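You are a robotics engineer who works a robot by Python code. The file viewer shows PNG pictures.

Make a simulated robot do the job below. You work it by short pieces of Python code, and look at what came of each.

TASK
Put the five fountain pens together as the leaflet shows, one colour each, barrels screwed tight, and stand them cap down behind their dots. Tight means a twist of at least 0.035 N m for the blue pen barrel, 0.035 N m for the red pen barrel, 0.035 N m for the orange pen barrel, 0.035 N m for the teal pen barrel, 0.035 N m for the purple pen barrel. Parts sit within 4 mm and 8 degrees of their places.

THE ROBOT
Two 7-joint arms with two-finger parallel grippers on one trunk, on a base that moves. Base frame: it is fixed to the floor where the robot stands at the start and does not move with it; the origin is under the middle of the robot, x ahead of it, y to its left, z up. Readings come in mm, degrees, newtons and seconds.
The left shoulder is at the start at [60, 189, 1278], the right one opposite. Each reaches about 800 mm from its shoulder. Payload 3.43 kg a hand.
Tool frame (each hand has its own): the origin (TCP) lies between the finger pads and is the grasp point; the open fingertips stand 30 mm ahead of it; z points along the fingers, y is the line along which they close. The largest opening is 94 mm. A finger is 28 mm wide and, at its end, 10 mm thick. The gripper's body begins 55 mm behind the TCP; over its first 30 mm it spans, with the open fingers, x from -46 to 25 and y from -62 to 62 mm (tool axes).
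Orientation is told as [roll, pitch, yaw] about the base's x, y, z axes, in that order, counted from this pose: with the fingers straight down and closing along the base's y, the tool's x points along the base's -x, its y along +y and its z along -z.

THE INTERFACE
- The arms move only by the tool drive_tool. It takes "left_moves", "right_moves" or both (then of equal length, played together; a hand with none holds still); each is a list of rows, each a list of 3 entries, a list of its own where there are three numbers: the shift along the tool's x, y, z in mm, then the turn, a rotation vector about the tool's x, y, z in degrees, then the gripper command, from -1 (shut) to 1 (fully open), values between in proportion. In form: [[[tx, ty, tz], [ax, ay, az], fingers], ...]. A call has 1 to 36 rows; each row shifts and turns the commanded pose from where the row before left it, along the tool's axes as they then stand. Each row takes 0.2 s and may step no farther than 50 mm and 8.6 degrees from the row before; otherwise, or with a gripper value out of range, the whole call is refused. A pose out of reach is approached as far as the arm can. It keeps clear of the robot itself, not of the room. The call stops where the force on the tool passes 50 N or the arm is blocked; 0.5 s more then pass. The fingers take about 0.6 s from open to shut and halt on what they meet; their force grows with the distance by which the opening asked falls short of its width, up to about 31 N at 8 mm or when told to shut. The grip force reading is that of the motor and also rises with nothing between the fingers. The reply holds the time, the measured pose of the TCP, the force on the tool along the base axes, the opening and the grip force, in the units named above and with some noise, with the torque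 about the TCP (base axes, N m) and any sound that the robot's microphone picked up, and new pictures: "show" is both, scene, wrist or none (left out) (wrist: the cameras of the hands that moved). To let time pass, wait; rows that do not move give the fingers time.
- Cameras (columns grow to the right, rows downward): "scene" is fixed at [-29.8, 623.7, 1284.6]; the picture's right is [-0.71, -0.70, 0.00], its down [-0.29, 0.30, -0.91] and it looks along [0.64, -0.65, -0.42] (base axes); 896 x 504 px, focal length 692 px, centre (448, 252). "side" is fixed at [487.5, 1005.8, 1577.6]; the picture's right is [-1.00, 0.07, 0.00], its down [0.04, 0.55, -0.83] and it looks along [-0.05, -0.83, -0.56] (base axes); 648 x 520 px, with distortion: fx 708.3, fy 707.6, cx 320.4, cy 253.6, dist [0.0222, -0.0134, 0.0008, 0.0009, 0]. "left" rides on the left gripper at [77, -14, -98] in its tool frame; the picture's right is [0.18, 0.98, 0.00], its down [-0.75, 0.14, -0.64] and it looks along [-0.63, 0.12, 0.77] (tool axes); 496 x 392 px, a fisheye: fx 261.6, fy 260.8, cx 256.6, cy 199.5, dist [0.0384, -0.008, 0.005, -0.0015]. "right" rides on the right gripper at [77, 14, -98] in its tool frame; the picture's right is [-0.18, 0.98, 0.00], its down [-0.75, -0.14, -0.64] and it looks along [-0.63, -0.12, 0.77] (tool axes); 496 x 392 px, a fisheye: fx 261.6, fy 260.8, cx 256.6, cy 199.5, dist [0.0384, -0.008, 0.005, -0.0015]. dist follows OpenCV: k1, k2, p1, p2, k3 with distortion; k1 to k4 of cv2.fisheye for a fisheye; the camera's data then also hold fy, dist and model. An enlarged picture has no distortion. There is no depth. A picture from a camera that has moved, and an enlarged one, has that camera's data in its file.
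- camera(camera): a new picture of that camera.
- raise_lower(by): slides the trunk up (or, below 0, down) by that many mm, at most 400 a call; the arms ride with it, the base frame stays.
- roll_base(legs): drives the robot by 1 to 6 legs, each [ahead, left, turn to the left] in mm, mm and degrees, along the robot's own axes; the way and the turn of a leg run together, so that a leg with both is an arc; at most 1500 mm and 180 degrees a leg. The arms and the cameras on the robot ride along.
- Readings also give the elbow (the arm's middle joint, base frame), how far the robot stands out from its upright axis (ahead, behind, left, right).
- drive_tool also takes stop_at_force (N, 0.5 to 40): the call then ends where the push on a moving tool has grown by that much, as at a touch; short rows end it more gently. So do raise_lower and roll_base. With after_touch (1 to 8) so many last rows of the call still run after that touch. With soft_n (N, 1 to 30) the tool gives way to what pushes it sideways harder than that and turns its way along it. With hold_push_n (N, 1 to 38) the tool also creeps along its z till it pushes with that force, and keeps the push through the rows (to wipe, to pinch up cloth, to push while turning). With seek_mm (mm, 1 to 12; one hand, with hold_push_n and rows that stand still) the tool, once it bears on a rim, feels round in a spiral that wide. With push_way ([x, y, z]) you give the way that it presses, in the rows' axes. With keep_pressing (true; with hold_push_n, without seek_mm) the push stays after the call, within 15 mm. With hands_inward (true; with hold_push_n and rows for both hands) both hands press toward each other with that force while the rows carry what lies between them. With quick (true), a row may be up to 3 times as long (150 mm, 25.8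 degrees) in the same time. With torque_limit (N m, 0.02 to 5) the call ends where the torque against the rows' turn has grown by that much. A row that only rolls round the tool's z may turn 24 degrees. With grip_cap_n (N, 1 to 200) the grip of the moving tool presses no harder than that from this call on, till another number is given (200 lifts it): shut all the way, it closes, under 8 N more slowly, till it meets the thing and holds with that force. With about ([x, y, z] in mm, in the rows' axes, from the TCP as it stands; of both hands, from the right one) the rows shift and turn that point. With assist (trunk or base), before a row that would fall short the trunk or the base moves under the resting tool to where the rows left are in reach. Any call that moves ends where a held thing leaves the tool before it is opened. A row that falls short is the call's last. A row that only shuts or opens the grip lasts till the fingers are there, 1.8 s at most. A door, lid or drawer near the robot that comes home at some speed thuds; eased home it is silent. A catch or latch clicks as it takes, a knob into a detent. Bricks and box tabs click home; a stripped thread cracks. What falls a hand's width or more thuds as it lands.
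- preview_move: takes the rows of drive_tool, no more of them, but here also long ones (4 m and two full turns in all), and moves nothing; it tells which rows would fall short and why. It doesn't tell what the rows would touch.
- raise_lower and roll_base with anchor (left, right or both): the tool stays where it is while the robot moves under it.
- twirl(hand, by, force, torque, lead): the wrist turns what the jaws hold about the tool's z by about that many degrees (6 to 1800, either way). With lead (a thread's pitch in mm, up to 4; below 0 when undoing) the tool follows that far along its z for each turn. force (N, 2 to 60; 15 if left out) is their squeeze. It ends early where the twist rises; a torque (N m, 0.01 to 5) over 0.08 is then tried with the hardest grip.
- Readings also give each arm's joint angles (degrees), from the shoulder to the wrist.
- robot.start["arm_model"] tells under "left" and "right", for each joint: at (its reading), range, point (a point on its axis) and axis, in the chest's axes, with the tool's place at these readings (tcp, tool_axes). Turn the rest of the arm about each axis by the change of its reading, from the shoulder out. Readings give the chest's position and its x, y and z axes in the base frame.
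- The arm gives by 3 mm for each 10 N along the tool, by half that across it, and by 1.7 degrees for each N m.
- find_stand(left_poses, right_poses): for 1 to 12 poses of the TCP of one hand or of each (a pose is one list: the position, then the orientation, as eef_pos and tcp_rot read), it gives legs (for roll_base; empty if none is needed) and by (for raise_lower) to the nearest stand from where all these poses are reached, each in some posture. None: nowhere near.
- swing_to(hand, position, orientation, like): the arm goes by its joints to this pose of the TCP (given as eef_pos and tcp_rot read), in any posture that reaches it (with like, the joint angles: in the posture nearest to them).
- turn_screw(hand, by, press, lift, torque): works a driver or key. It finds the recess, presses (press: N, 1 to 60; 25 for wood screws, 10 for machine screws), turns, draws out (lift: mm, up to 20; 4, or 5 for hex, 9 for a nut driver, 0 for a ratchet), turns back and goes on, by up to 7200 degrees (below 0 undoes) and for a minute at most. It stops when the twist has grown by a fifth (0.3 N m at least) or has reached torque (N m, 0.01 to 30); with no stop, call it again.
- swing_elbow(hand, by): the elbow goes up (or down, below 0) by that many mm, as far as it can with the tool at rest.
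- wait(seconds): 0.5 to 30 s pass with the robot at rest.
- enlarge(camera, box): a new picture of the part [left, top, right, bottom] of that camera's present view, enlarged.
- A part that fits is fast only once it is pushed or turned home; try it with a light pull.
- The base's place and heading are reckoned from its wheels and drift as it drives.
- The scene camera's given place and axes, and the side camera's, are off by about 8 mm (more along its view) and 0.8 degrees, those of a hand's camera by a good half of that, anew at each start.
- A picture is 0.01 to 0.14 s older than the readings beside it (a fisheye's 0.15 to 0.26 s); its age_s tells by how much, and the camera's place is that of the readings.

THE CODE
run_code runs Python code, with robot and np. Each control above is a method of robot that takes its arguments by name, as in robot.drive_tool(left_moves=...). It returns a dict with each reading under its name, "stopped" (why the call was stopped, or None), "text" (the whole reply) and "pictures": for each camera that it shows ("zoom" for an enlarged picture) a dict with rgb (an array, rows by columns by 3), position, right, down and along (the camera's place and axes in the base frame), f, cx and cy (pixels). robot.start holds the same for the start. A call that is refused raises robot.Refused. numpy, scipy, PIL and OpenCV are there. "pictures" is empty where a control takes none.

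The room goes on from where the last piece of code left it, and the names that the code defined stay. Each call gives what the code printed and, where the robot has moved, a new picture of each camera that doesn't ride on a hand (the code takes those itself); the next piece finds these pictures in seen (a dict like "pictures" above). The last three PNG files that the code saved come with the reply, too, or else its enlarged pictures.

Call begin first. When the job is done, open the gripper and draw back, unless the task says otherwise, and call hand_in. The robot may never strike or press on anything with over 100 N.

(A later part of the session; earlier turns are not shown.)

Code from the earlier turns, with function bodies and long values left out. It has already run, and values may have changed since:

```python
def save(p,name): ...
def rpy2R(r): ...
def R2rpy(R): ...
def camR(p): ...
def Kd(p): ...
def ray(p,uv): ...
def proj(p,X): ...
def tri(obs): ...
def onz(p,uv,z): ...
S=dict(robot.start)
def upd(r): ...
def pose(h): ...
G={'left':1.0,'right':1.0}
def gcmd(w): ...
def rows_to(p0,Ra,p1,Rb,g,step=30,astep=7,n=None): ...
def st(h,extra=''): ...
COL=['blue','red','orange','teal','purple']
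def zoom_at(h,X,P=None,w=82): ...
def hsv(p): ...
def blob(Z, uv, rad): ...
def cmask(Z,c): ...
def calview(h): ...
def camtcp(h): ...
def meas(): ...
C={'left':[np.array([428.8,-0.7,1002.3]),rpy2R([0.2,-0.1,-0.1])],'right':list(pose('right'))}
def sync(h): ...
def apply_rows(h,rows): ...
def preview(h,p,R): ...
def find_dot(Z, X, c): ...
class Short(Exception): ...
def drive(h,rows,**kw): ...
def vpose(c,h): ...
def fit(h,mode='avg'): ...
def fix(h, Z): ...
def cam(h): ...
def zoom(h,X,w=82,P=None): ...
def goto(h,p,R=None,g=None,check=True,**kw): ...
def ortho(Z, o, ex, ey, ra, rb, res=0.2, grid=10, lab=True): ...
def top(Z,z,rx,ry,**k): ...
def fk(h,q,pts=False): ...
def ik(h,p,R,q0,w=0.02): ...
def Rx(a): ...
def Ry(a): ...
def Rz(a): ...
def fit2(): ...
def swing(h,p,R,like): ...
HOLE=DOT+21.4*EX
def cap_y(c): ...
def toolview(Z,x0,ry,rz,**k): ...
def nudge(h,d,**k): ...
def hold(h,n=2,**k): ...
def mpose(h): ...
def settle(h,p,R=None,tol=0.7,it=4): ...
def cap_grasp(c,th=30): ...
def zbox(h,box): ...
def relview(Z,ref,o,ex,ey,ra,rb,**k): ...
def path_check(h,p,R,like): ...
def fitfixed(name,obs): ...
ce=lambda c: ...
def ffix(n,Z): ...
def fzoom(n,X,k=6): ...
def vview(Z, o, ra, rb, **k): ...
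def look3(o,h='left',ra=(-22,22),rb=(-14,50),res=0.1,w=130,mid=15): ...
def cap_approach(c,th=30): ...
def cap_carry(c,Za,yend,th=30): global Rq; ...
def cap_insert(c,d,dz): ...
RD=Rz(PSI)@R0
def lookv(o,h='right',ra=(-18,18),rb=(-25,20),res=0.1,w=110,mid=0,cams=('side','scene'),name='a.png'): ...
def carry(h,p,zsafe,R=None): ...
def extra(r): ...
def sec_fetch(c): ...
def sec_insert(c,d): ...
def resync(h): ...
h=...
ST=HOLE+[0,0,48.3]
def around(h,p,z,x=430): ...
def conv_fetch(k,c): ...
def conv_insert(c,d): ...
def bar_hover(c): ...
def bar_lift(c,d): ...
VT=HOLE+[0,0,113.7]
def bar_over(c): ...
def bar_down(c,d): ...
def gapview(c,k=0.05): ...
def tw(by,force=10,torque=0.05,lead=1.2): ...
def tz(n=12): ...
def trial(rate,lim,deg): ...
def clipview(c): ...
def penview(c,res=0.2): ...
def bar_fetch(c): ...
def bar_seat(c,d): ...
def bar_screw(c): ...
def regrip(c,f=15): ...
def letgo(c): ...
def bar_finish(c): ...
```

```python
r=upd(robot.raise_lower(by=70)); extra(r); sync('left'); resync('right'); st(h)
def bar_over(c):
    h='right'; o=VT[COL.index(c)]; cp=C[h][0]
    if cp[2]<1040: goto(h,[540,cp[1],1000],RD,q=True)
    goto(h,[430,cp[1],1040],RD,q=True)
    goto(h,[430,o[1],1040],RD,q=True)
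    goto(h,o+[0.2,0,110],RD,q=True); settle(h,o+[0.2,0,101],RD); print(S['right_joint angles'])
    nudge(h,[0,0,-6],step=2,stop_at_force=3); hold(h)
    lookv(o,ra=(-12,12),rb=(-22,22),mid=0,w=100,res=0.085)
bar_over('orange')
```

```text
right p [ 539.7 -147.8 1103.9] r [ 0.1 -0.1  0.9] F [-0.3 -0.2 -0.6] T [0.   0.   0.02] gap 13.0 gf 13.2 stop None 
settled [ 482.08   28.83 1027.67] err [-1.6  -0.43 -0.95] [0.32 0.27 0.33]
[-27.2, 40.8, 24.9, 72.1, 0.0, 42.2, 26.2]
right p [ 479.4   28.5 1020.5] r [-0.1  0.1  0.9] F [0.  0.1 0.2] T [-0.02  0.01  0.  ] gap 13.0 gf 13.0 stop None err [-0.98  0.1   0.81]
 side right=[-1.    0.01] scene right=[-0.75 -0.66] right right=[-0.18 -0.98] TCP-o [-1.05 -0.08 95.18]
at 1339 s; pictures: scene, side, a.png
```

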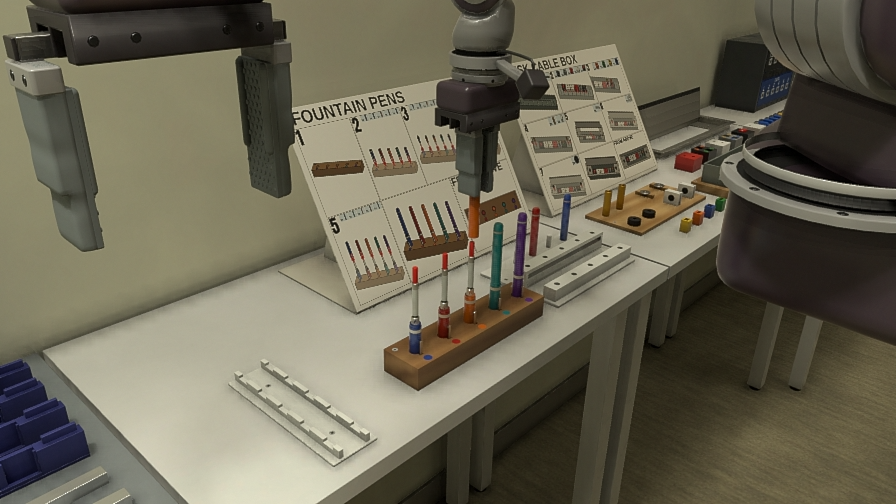

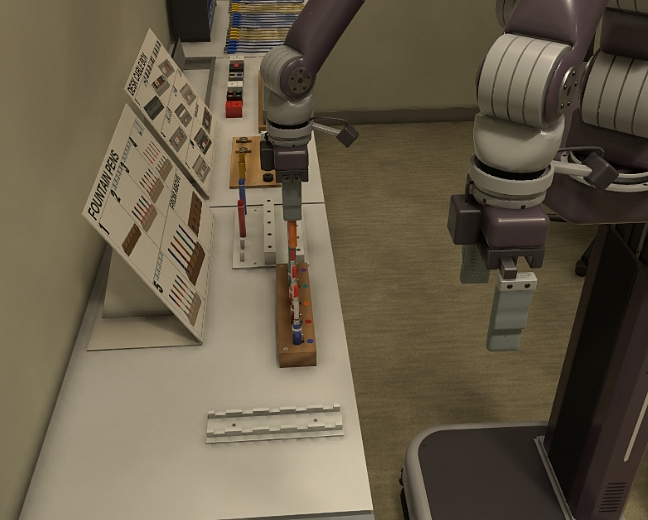

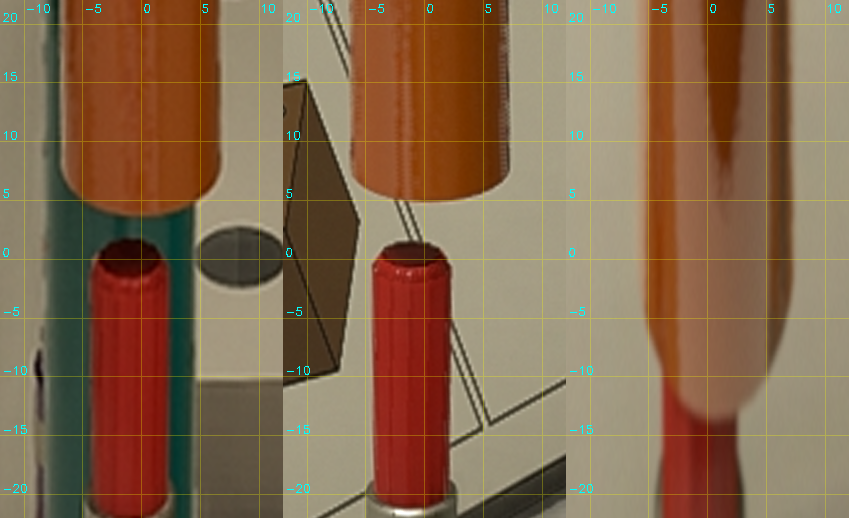

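```python
def bar_down(c,d):
    h='right'; o=ST[COL.index(c)]
    nudge(h,[d[0],d[1],0],q=True); hold(h,1); z=mpose(h)[0][2]
    r=nudge(h,[0,0,860.3+89.5+3-z],step=2,stop_at_force=3); hold(h)
    dz=mpose(h)[0][2]-(860.3+89.5+3); print('above',dz)
    lookv(o+[0,0,dz if dz>5 else 0],ra=(-12,12),rb=(-20,18),mid=0,w=100,res=0.085)
bar_down('orange',(0.9,1.0))
```

```text
right p [481.2  27.4 951.8] r [0.  0.1 0.9] F [ 0.  -0.4 -0.5] T [-0.03 -0.03  0.03] gap 13.0 gf 12.6 stop None err [-0.08 -2.    0.2 ]
above -0.04035843846588705
 side right=[-1.    0.01] scene right=[-0.75 -0.66] right right=[-0.17 -0.98] TCP-o [ 0.36 -0.94 92.44]
at 1348 s; pictures: scene, side, a.png
```

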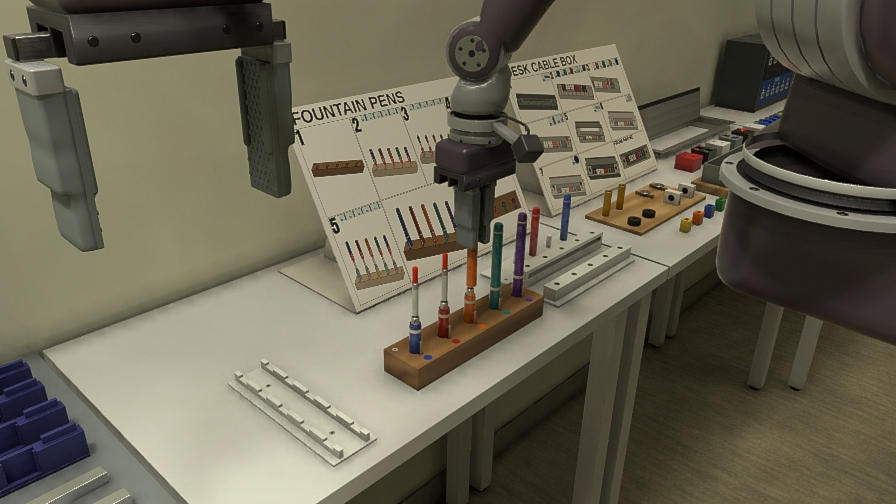

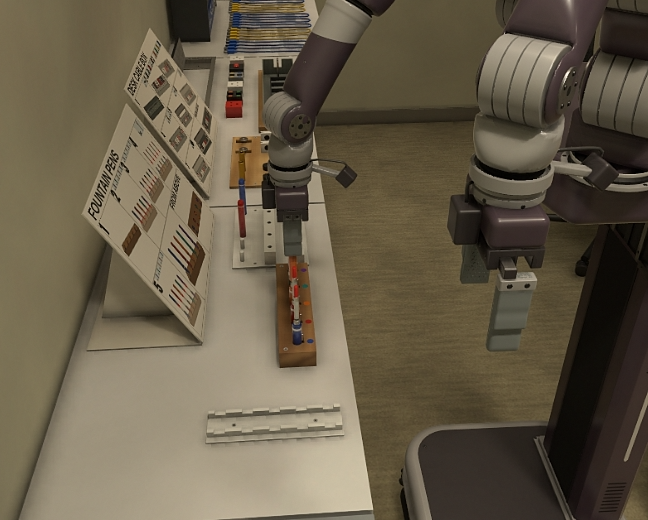

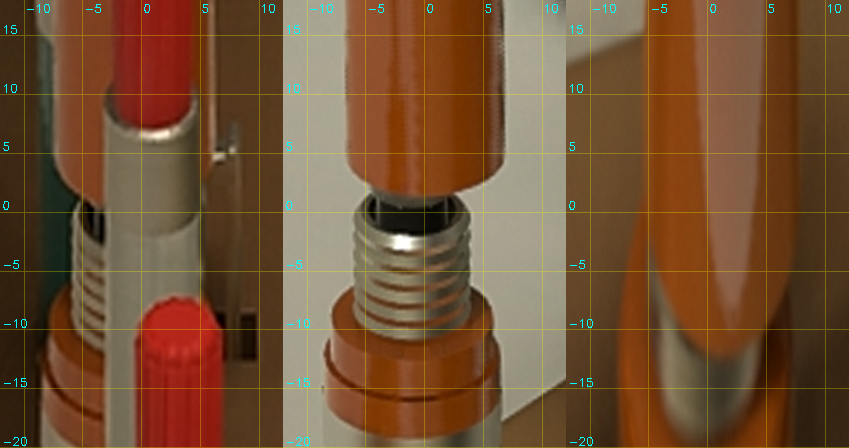

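```python
z=bar_seat('orange',(0.2,1.0)); print(z)
if z<946: bar_screw('orange')
```

```text
right p [480.9  29.2 944.6] r [-0.1  0.1  0.9] F [-0.4 -0.3  0.1] T [-0.01  0.03  0.  ] gap 13.0 gf 13.3 stop None 
 side right=[-1.    0.01] scene right=[-0.75 -0.66] right right=[-0.2  -0.98] TCP-o [ 0.5   0.98 84.68]
944.9994139481329
right p [481.1  29.2 944.1] r [ -0.2  -0.1 -79.3] F [ 0.  -0.9  2.5] T [-0.15  0.08  0.02] gap 13.0 gf 12.9 stop None 
settled [480.35  28.63 943.92] err [ 0.13 -0.23 -0.42] [-0.14  0.21  0.16]
  >> ['fingers rolled: 999.0', 'strokes: 8', 'stopped: the twist at the wrist rose to the torque asked for']
right p [480.6  27.5 941.4] r [ -0.5   0.  -80. ] F [-1.1  0.4  0.1] T [-0.01 -0.02  0.05] gap 21.3 gf 0.0 stop the twist at the wrist rose to the torque asked for 106.9
at 1424 s; pictures: scene, side, b.png, a.png
```

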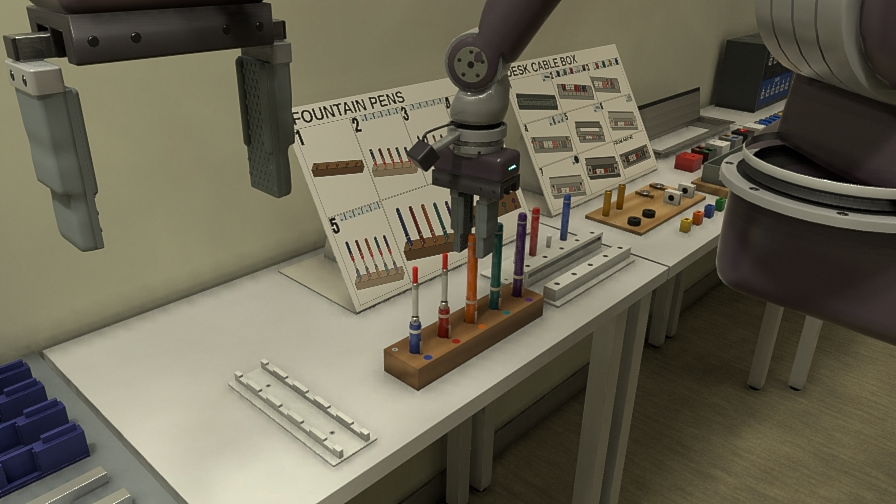

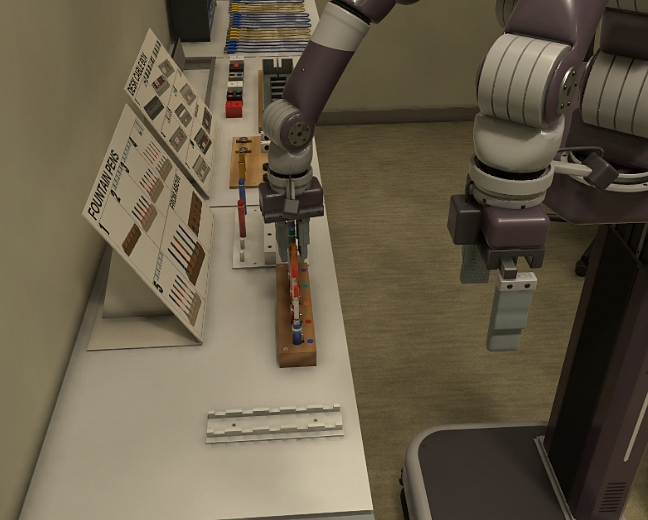

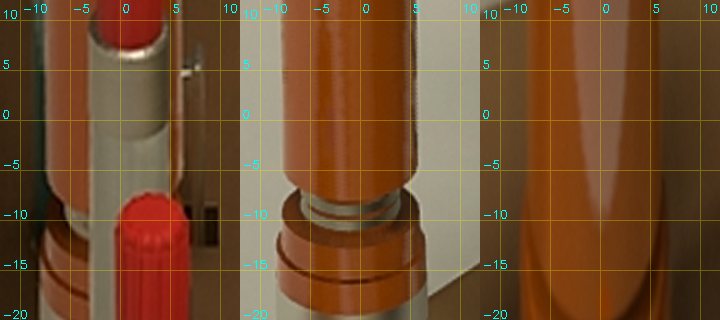

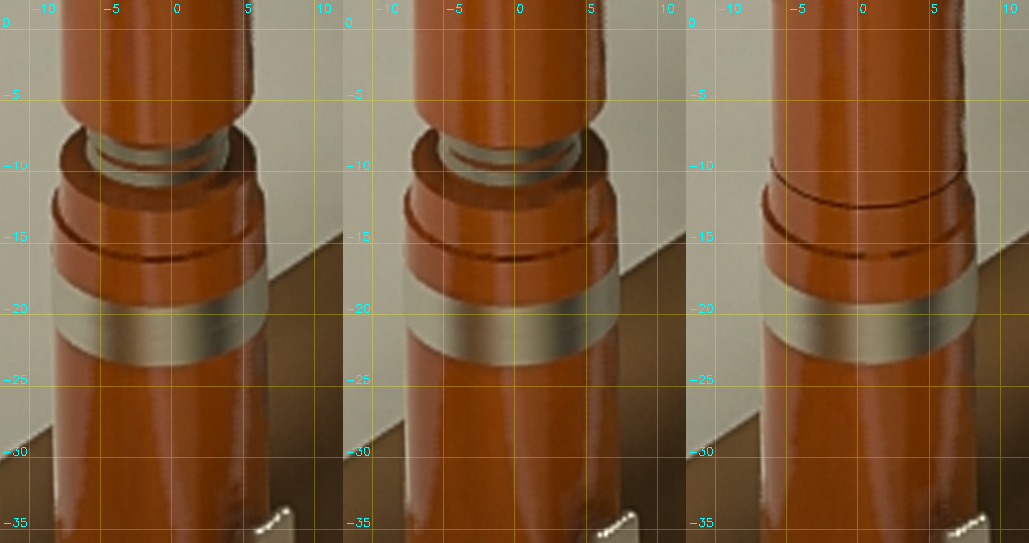

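```python
if bar_finish('orange'): bar_fetch('red')
```

```text
settled [480.05  28.25 942.94] err [ 0.33  0.16 -1.44] [0.03 0.13 0.44]
right p [481.1  27.2 939.8] r [-0.2  0.   0.9] F [0.5 0.6 0.2] T [ 0.06 -0.03 -0.02] gap 12.6 gf 14.5 stop None 
rate 15 lim 0.08 turned 33.1 of 33 - 0.02 [0.5, 0.5, 0.0]
rate 20 lim 0.045 turned 6.4 of 24 STOP 0.0 [0.2, -0.5, -0.4]
tight check True
settled [ 579.08 -238.8   906.52] err [ 0.24  0.51 -1.02] [-0.04  0.04  0.02]
TCP at pick [ 578.71 -237.65  905.41] [ 579.52 -238.29  869.5 ]
right p [ 579.  -239.4  874.7] r [0.  0.2 0.6] F [-1.   1.1  0.2] T [ 0.06  0.03 -0.01] gap 13.0 gf 14.0 stop None 
right p [ 581.6 -238.5  966.2] r [-0.1  0.1  0.6] F [-0.2  0.3 -0.2] T [-0.02  0.02 -0.02] gap 13.0 gf 14.3 stop None err [ 1.8   1.17 -0.05]
[ 580.71 -237.86  965.41]
settled [ 479.51   79.02 1026.78] err [ 0.3  -0.62 -0.06] [-0.02  0.13 -0.05]
[-32.5, 45.9, 22.2, 65.3, -0.1, 46.4, 31.9]
right p [ 479.3   79.2 1021.1] r [-0.1 -0.1  0.8] F [ 1.   0.5 -0.8] T [ 0.01 -0.03 -0.01] gap 13.0 gf 13.7 stop None err [-1.3   2.41 -0.93]
 side right=[-1.    0.02] scene right=[-0.73 -0.69] right right=[-0.2  -0.98] TCP-o [ 0.18  1.17 95.25]
at 1475 s; pictures: scene, side, c.png, a.png, b.png
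```

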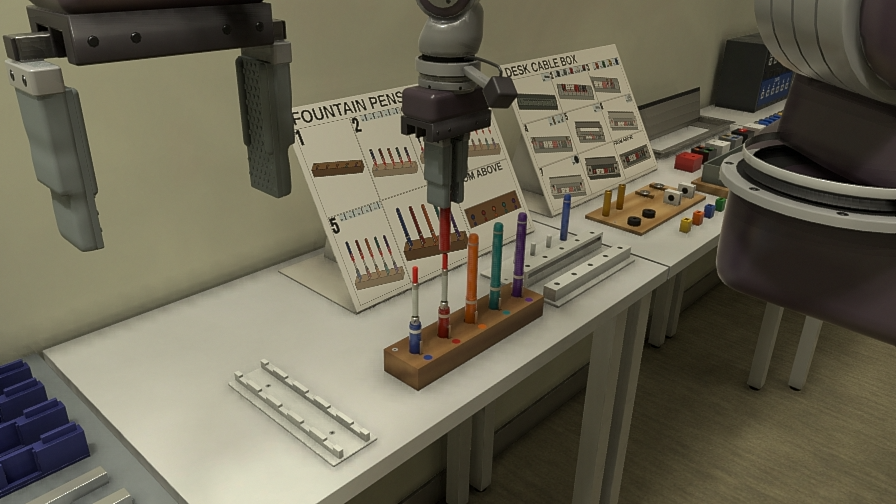

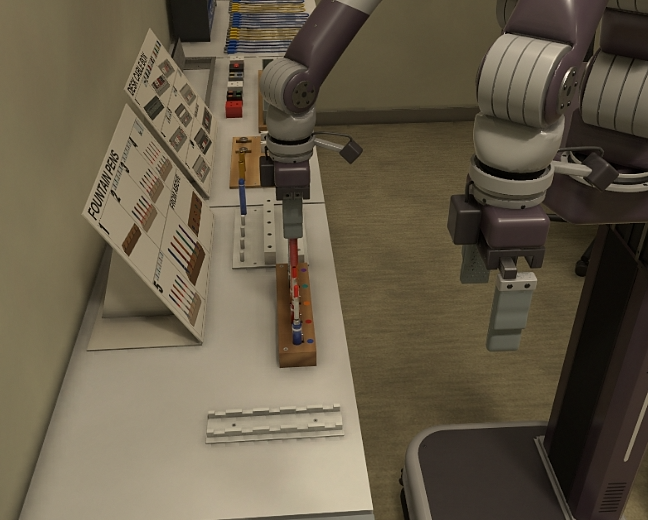

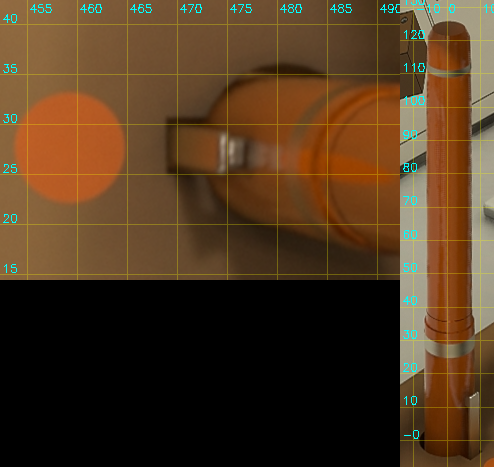

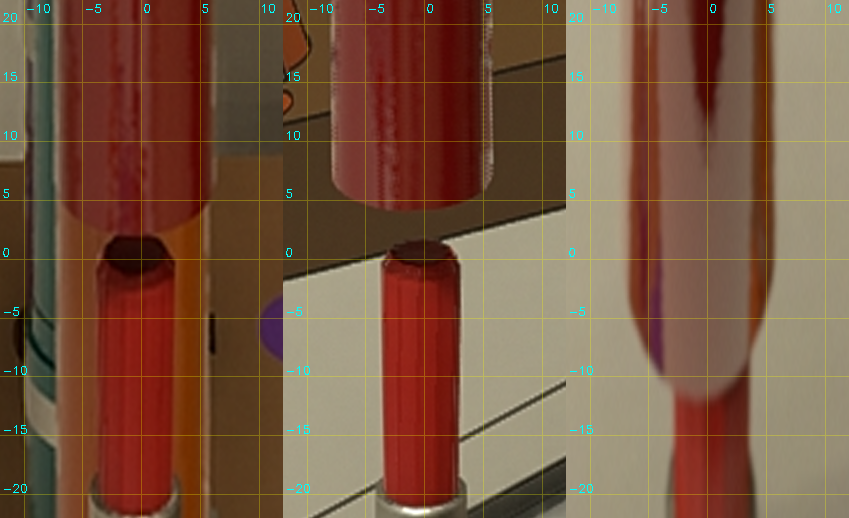

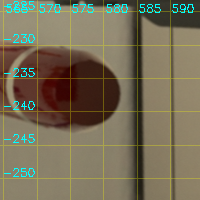

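```python
bar_down('red',(0.0,-0.9))
```

```text
right p [480.2  77.2 948.8] r [-0.1 -0.1  0.8] F [-0.2 -1.   0.3] T [-0.02 -0.03  0.  ] gap 13.0 gf 14.4 stop None err [-0.4   1.31 -4.77]
above -3.0781303030249774
 side right=[-1.    0.02] scene right=[-0.73 -0.69] right right=[-0.18 -0.98] TCP-o [ 0.73 -0.79 89.4 ]
at 1483 s; pictures: scene, side, a.png
```

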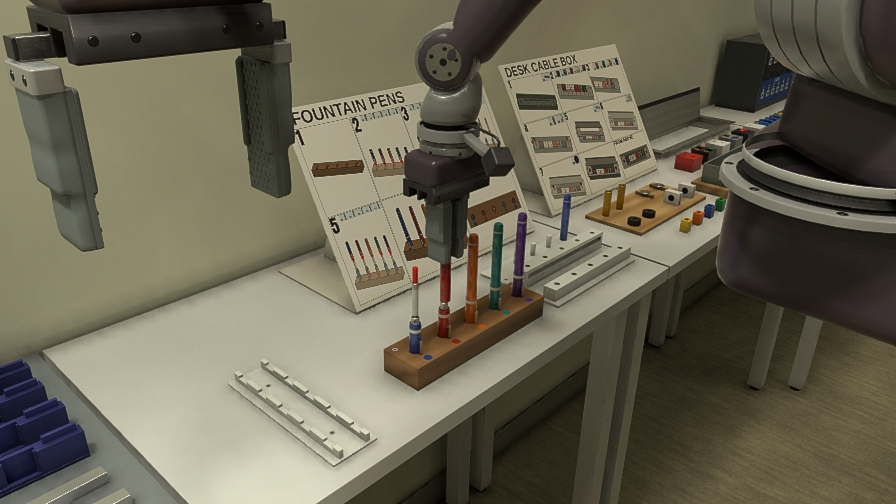

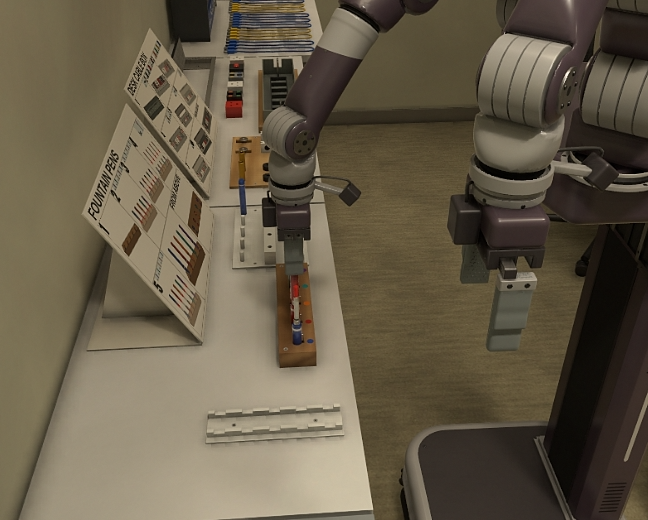

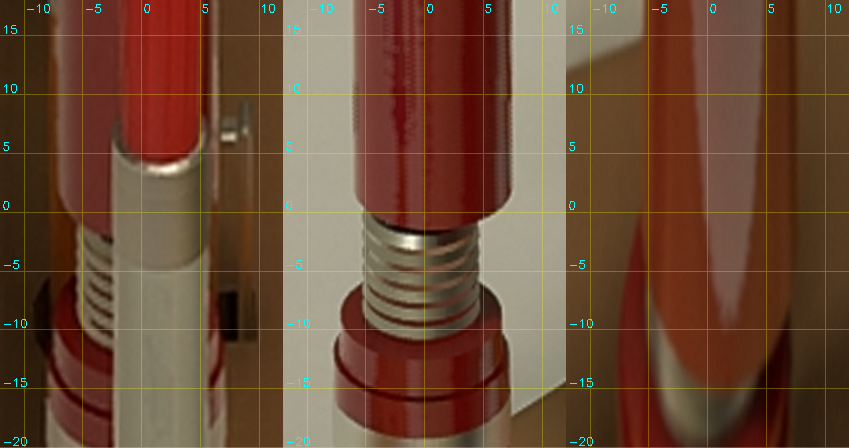

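```python
resync(h); z=bar_seat('red',(0.0,1.1)); print(z)
if z<946: bar_screw('red')
```

```text
right p [480.5  77.6 943.8] r [-0.1 -0.1  0.8] F [0.3 0.8 0.3] T [-0.01  0.03  0.  ] gap 13.0 gf 13.9 stop None 
 side right=[-1.    0.02] scene right=[-0.73 -0.69] right right=[-0.19 -0.98] TCP-o [ 0.29  0.08 83.52]
943.8415329484617
right p [480.7  77.6 943.3] r [ -0.3  -0.2 -79.4] F [-0.5 -0.4  3.2] T [-0.03  0.02  0.  ] gap 13.0 gf 14.8 stop None 
settled [479.76  78.17 943.39] err [0.05 0.23 0.11] [ 0.03  0.13 -0.03]
  >> ['fingers rolled: 999.0', 'strokes: 8', 'stopped: the twist at the wrist rose to the torque asked for']
right p [480.8  76.7 939.8] r [ -0.3  -0.5 -80. ] F [-0.5  0.2  0.8] T [-0.02 -0.01  0.01] gap 21.4 gf 0.2 stop the twist at the wrist rose to the torque asked for 113.1
at 1558 s; pictures: scene, side, b.png, a.png
```

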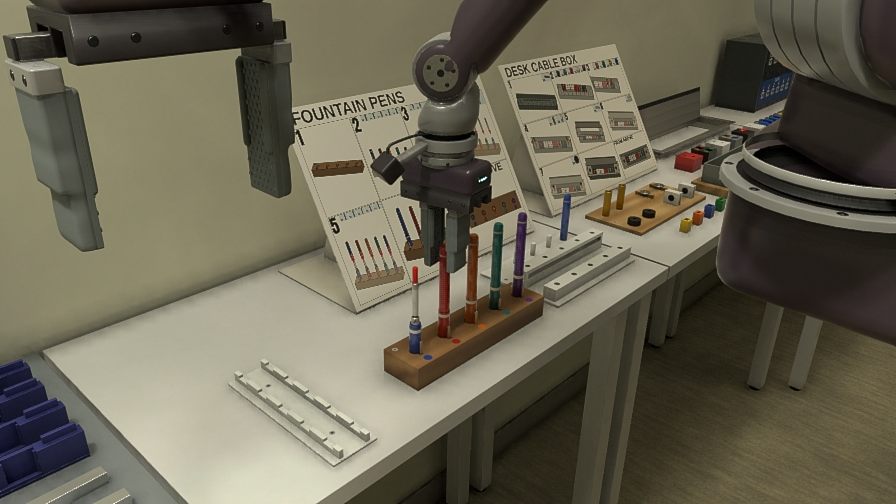

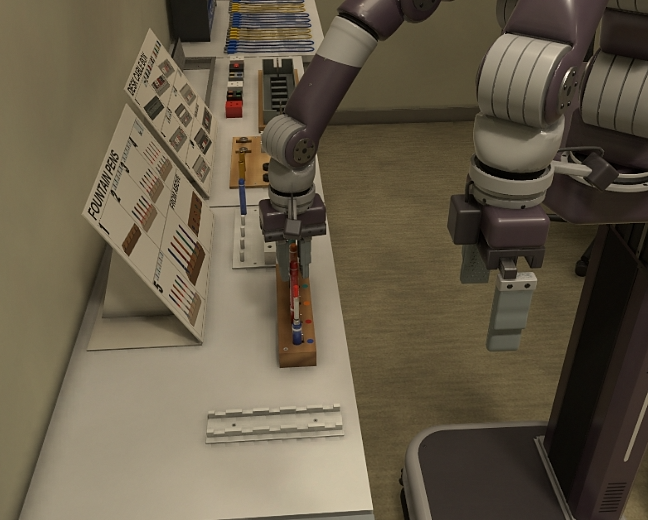

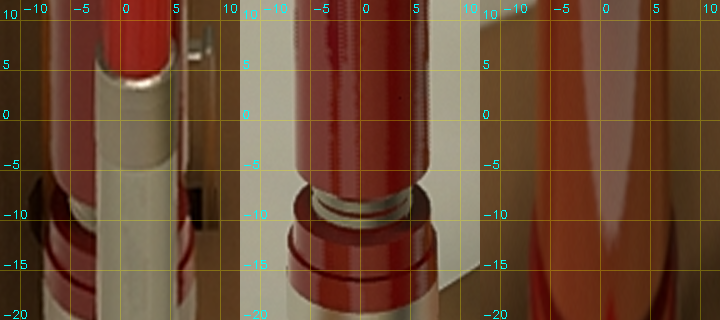

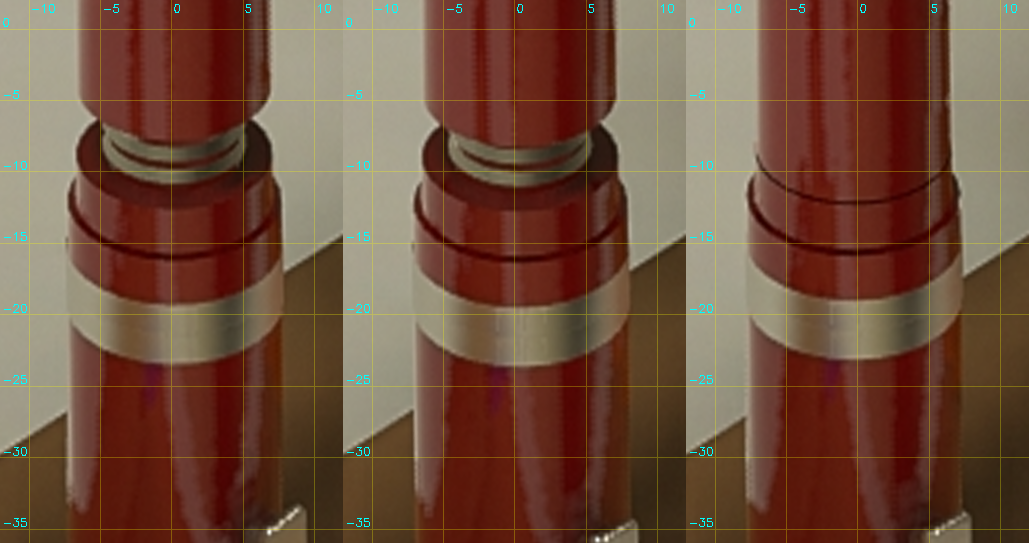

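```python
if bar_finish('red'): bar_fetch('blue')
```

```text
settled [480.25  78.65 940.54] err [-0.55 -0.25  0.96] [ 0.06 -0.54  0.18]
right p [479.8  77.7 942.7] r [-0.2 -0.2  1. ] F [ 0.  -0.4 -0.8] T [ 0.03  0.01 -0.03] gap 12.8 gf 15.9 stop None 
rate 15 lim 0.08 turned 32.7 of 33 - 0.0 [-0.5, -0.6, 3.2]
rate 20 lim 0.045 turned 4.3 of 24 STOP -0.01 [0.2, 0.3, 0.6]
tight check True
settled [ 580.62 -328.25  904.83] err [-0.09 -0.03  0.67] [-0.15 -0.23 -0.3 ]
TCP at pick [ 581.73 -328.03  905.28] [ 580.74 -328.28  869.5 ]
right p [ 581.3 -328.8  875.5] r [ 0.1 -0.1  0.7] F [0.2 0.4 0.3] T [-0.01  0.   -0.03] gap 12.8 gf 15.0 stop None 
right p [ 579.5 -329.4  965.6] r [ 0.1 -0.1  0.7] F [ 0.5  0.1 -0.3] T [ 0.03  0.01 -0.01] gap 12.8 gf 15.2 stop None err [-1.79 -0.79  1.31]
[ 580.23 -328.47  965.16]
settled [ 478.88  128.79 1026.96] err [ 0.25 -0.4  -0.24] [0.07 0.01 0.17]
[-37.1, 53.0, 17.8, 56.9, -0.1, 52.2, 36.5]
right p [ 478.1  126.3 1021.1] r [-0.3  0.   0.6] F [ 0.4 -0.5 -0.2] T [-0.03  0.    0.04] gap 12.8 gf 14.7 stop None err [-2.28 -1.18 -0.  ]
 side right=[-1.    0.02] scene right=[-0.69 -0.72] right right=[-0.18 -0.98] TCP-o [-0.73 -0.93 94.91]
at 1610 s; pictures: scene, side, c.png, a.png, b.png
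```

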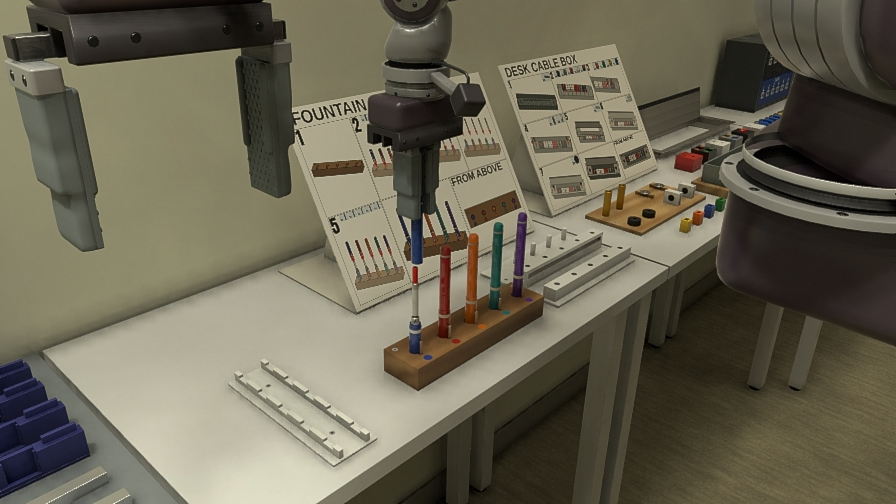

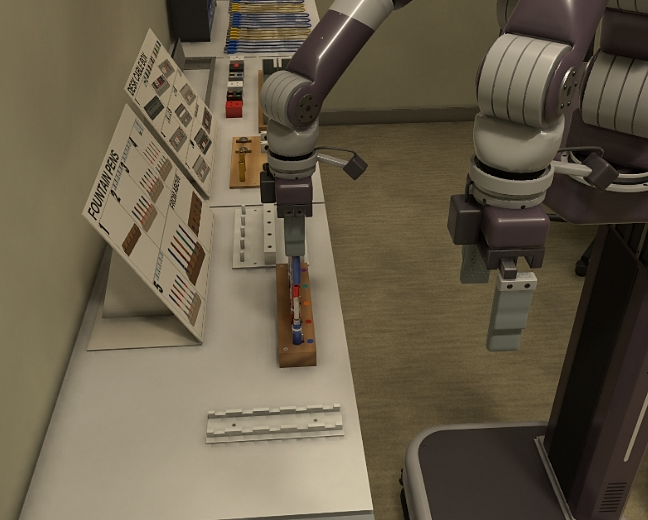

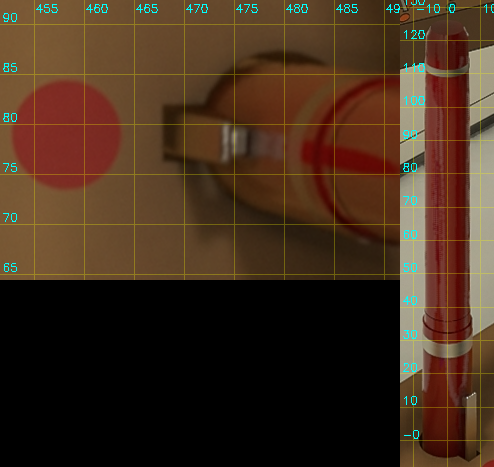

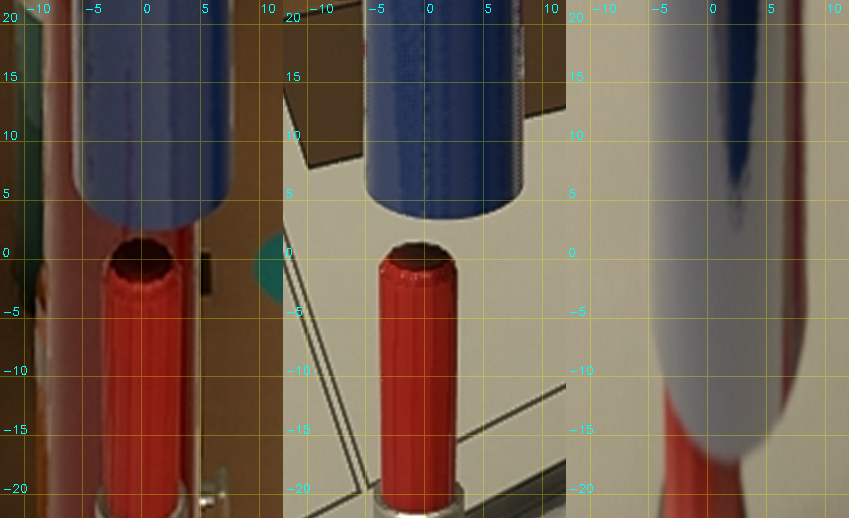

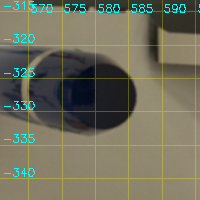

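```python
resync(h); bar_down('blue',(0.8,2.3))
```

```text
right p [479.  131.1 951.4] r [-0.4  0.1  0.6] F [ 0.7 -0.5  0.1] T [-0.04 -0.02  0.01] gap 12.8 gf 15.6 stop None err [ 0.    1.34 -1.43]
above -0.842248212838399
 side right=[-1.    0.02] scene right=[-0.69 -0.72] right right=[-0.22 -0.98] TCP-o [ 0.57  2.42 91.63]
at 1618 s; pictures: scene, side, a.png
```

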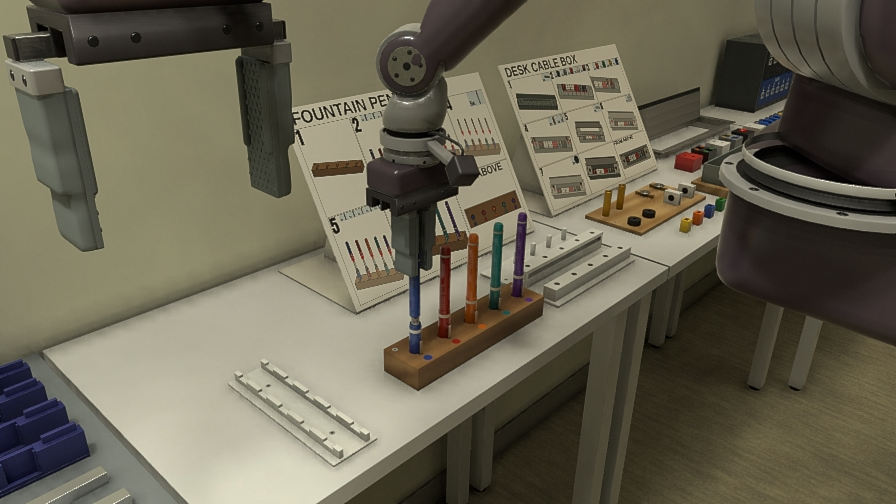

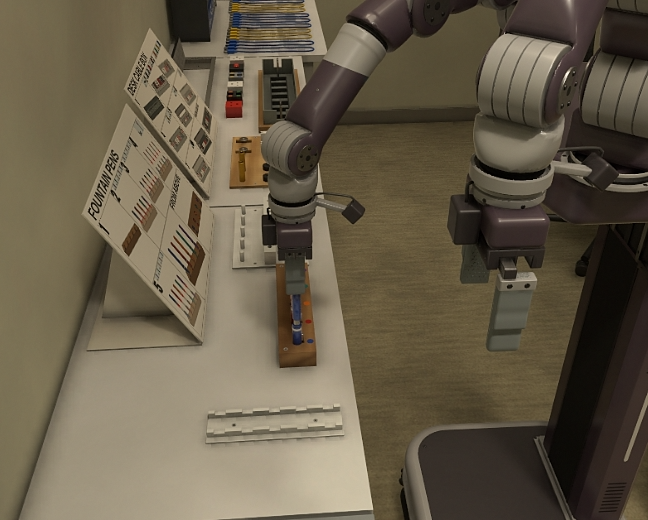

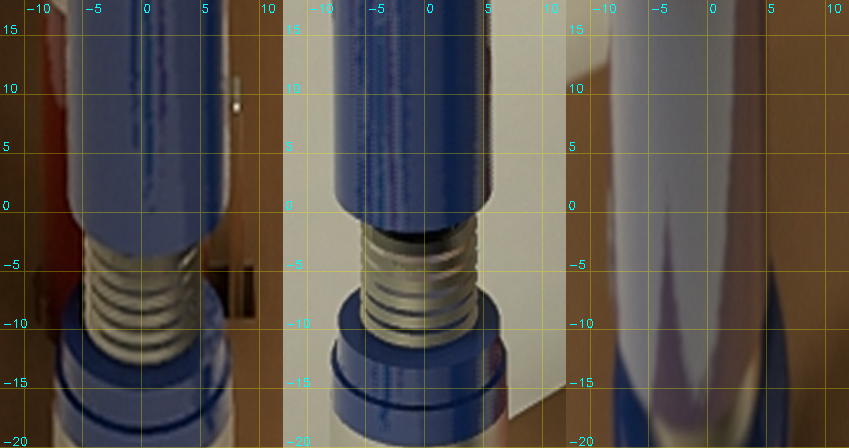

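```python
resync(h); z=bar_seat('blue',(0.4,-1.1)); print(z)
if z<946: bar_screw('blue')
```

```text
right p [479.1 127.6 944.9] r [-0.2  0.   0.6] F [ 0.5 -0.1  0.6] T [ 0.09 -0.07 -0.04] gap 12.8 gf 14.8 stop None 
 side right=[-1.    0.02] scene right=[-0.69 -0.72] right right=[-0.18 -0.98] TCP-o [ 0.13 -0.6  84.52]
944.8441342983016
right p [479.1 127.4 944.4] r [ -0.2  -0.4 -79.5] F [-0.6  0.4  2.5] T [-0.08  0.02  0.01] gap 12.8 gf 14.8 stop None 
settled [479.34 129.62 944.93] err [-0.21 -1.22 -1.43] [-0.15 -0.01 -0.03]
  >> ['fingers rolled: 975.0', 'strokes: 8', 'stopped: the twist at the wrist rose to the torque asked for']
right p [480.1 126.5 939.6] r [ -0.8   0.4 -62.4] F [-0.2  0.  -0.5] T [-0.04 -0.02  0.04] gap 21.6 gf 0.0 stop the twist at the wrist rose to the torque asked for 98.6
at 1692 s; pictures: scene, side, b.png, a.png
```

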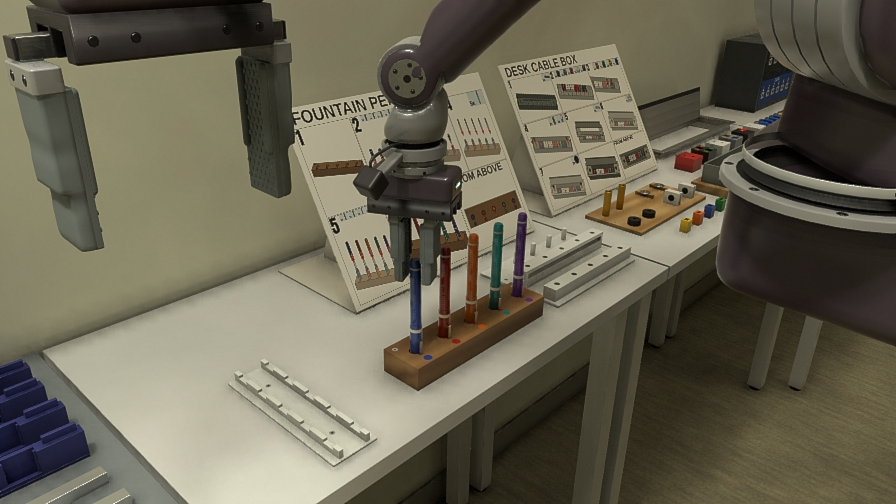

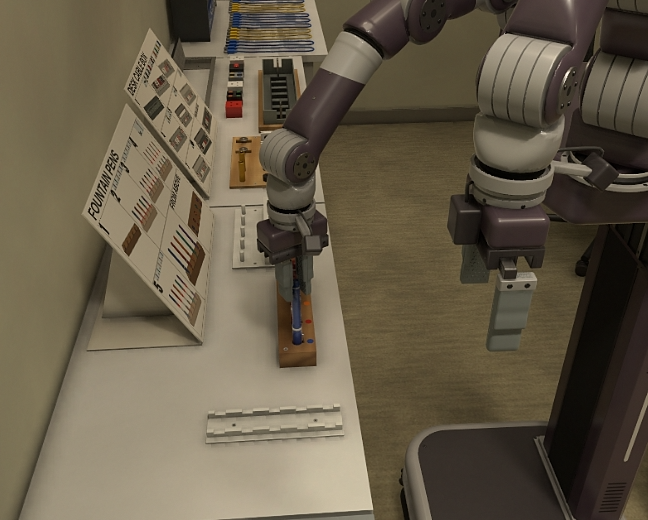

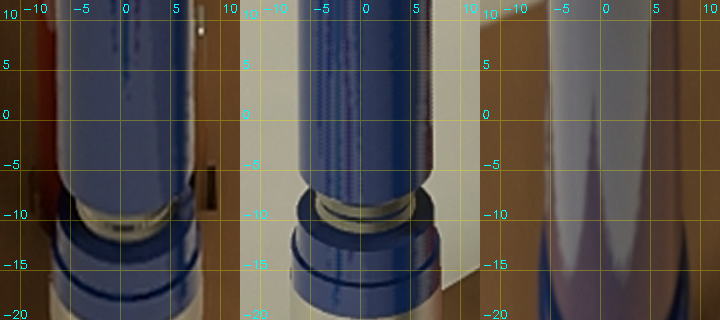

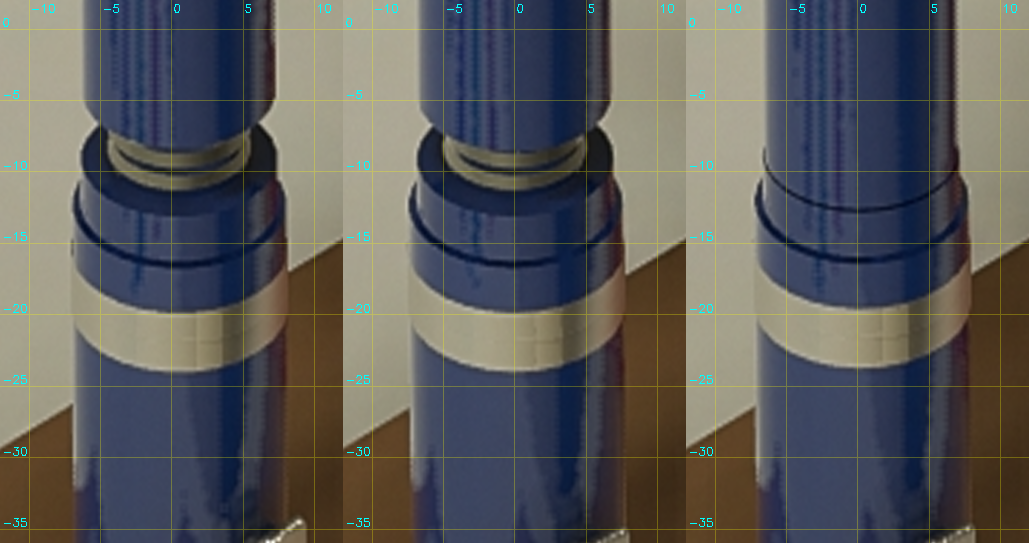

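```python
print(bar_finish('blue'))
ims=[]
for c in COL:
    resync(h); regrip(c,12)
    r=nudge(h,[0,0,5],step=1,stop_at_force=5,q=True); extra(r); hold(h,2)
    o=HOLE[COL.index(c)]; a=vview(fzoom('scene',o+[0,0,25]),o,(-14,14),(-8,55),res=0.14,grid=5)[0]
    r=nudge(h,[0,0,-5],step=1,stop_at_force=3,q=True); extra(r); hold(h,1); st(h,c)
    G[h]=gcmd(26); extra(hold(h,1)); extra(hold(h,2)); resync(h); nudge(h,[0,0,45],step=10,q=True); hold(h,1)
    b=vview(fzoom('scene',o+[0,0,25]),o,(-14,14),(-8,55),res=0.14,grid=5)[0]
    ims.append(np.vstack([a,b]))
save(np.hstack(ims),'a.png')
```

```text
settled [480.41 128.32 940.51] err [-1.39  0.07  0.99] [0.33 0.03 0.02]
right p [477.5 129.9 942.6] r [0.  0.1 0.7] F [-1.1 -0.4  0.4] T [-0.02 -0.01 -0.02] gap 12.6 gf 14.3 stop None 
rate 15 lim 0.08 turned 33.0 of 33 - 0.07 [-0.8, -1.3, -0.2]
rate 20 lim 0.045 turned 6.4 of 24 STOP 0.04 [0.3, -0.3, 0.3]
tight check True
True
settled [478.03 129.14 977.82] err [ 0.99 -0.75 -1.32] [-0.14  0.06  0.08]
settled [479.58 129.02 940.5 ] err [-0.55 -0.62  1.  ] [ 0.41 -0.14 -0.07]
right p [479.5 128.1 941.8] r [-0.3 -0.3  0.8] F [-0.3  1.2 -0.3] T [ 0.05 -0.02 -0.01] gap 13.1 gf 9.9 stop None 
right p [479.8 127.9 941.5] r [-0.3 -0.2  0.8] F [-0.4  0.2 -1.6] T [-0.02 -0.01  0.01] gap 13.1 gf 10.3 stop None blue
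settled [479.98  78.47 977.29] err [-0.28 -0.07 -0.79] [-0.07  0.08  0.24]
settled [478.87  78.43 941.68] err [ 0.83 -0.03 -0.18] [ 0.12 -0.05  0.21]
right p [479.8  76.8 940.9] r [ 0.1 -0.1  1. ] F [0.7 0.  0.3] T [ 0.09 -0.04 -0.02] gap 12.5 gf 10.8 stop None 
right p [480.6  77.5 941.2] r [0.2 0.2 1. ] F [-0.7  0.6  0.3] T [0.14 0.02 0.  ] gap 12.5 gf 10.1 stop None red
settled [479.69  27.89 978.32] err [ 0.69  0.51 -1.82] [0.16 0.08 0.13]
settled [479.9   28.5  940.92] err [ 0.49 -0.1   0.58] [-0.02 -0.05  0.05]
right p [481.8  28.1 940.1] r [-0.2  0.3  0.7] F [-0.8 -0.2  0.5] T [-0.03  0.    0.  ] gap 12.5 gf 11.0 stop None 
right p [480.8  28.5 941.5] r [-0.2  0.3  0.7] F [ 0.5  0.3 -0.6] T [ 0.   -0.01 -0.01] gap 12.5 gf 11.1 stop None orange
settled [480.36 -21.03 977.29] err [ 0.69 -0.56 -0.79] [ 0.21 -0.42  0.11]
settled [481.08 -21.62 941.54] err [-0.02  0.02 -0.04] [ 0.04 -0.24 -0.44]
right p [481.  -23.7 942. ] r [ 0.2 -0.1  0.7] F [-0.2 -1.   0.3] T [0.   0.04 0.02] gap 13.0 gf 9.8 stop None 
right p [482.3 -22.1 940.7] r [ 0.2 -0.1  0.7] F [-1.1  0.5 -1. ] T [0.05 0.   0.01] gap 13.0 gf 9.9 stop None teal
settled [481.11 -72.36 979.15] err [ 0.63  0.77 -2.65] [0.03 0.37 0.01]
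settled [479.66 -70.84 941.7 ] err [ 2.08 -0.74 -0.2 ] [0.08 0.2  0.06]
right p [482.2 -70.6 941.9] r [-0.4  0.1  0.6] F [ 0.2  0.5 -0.3] T [0.01 0.01 0.05] gap 12.7 gf 9.9 stop None 
right p [483.  -71.7 942.7] r [-0.3  0.1  0.7] F [ 0.3  0.  -0.6] T [ 0.12  0.01 -0.02] gap 12.7 gf 9.4 stop None purple
at 1791 s; pictures: scene, side, c.png, a.png
```

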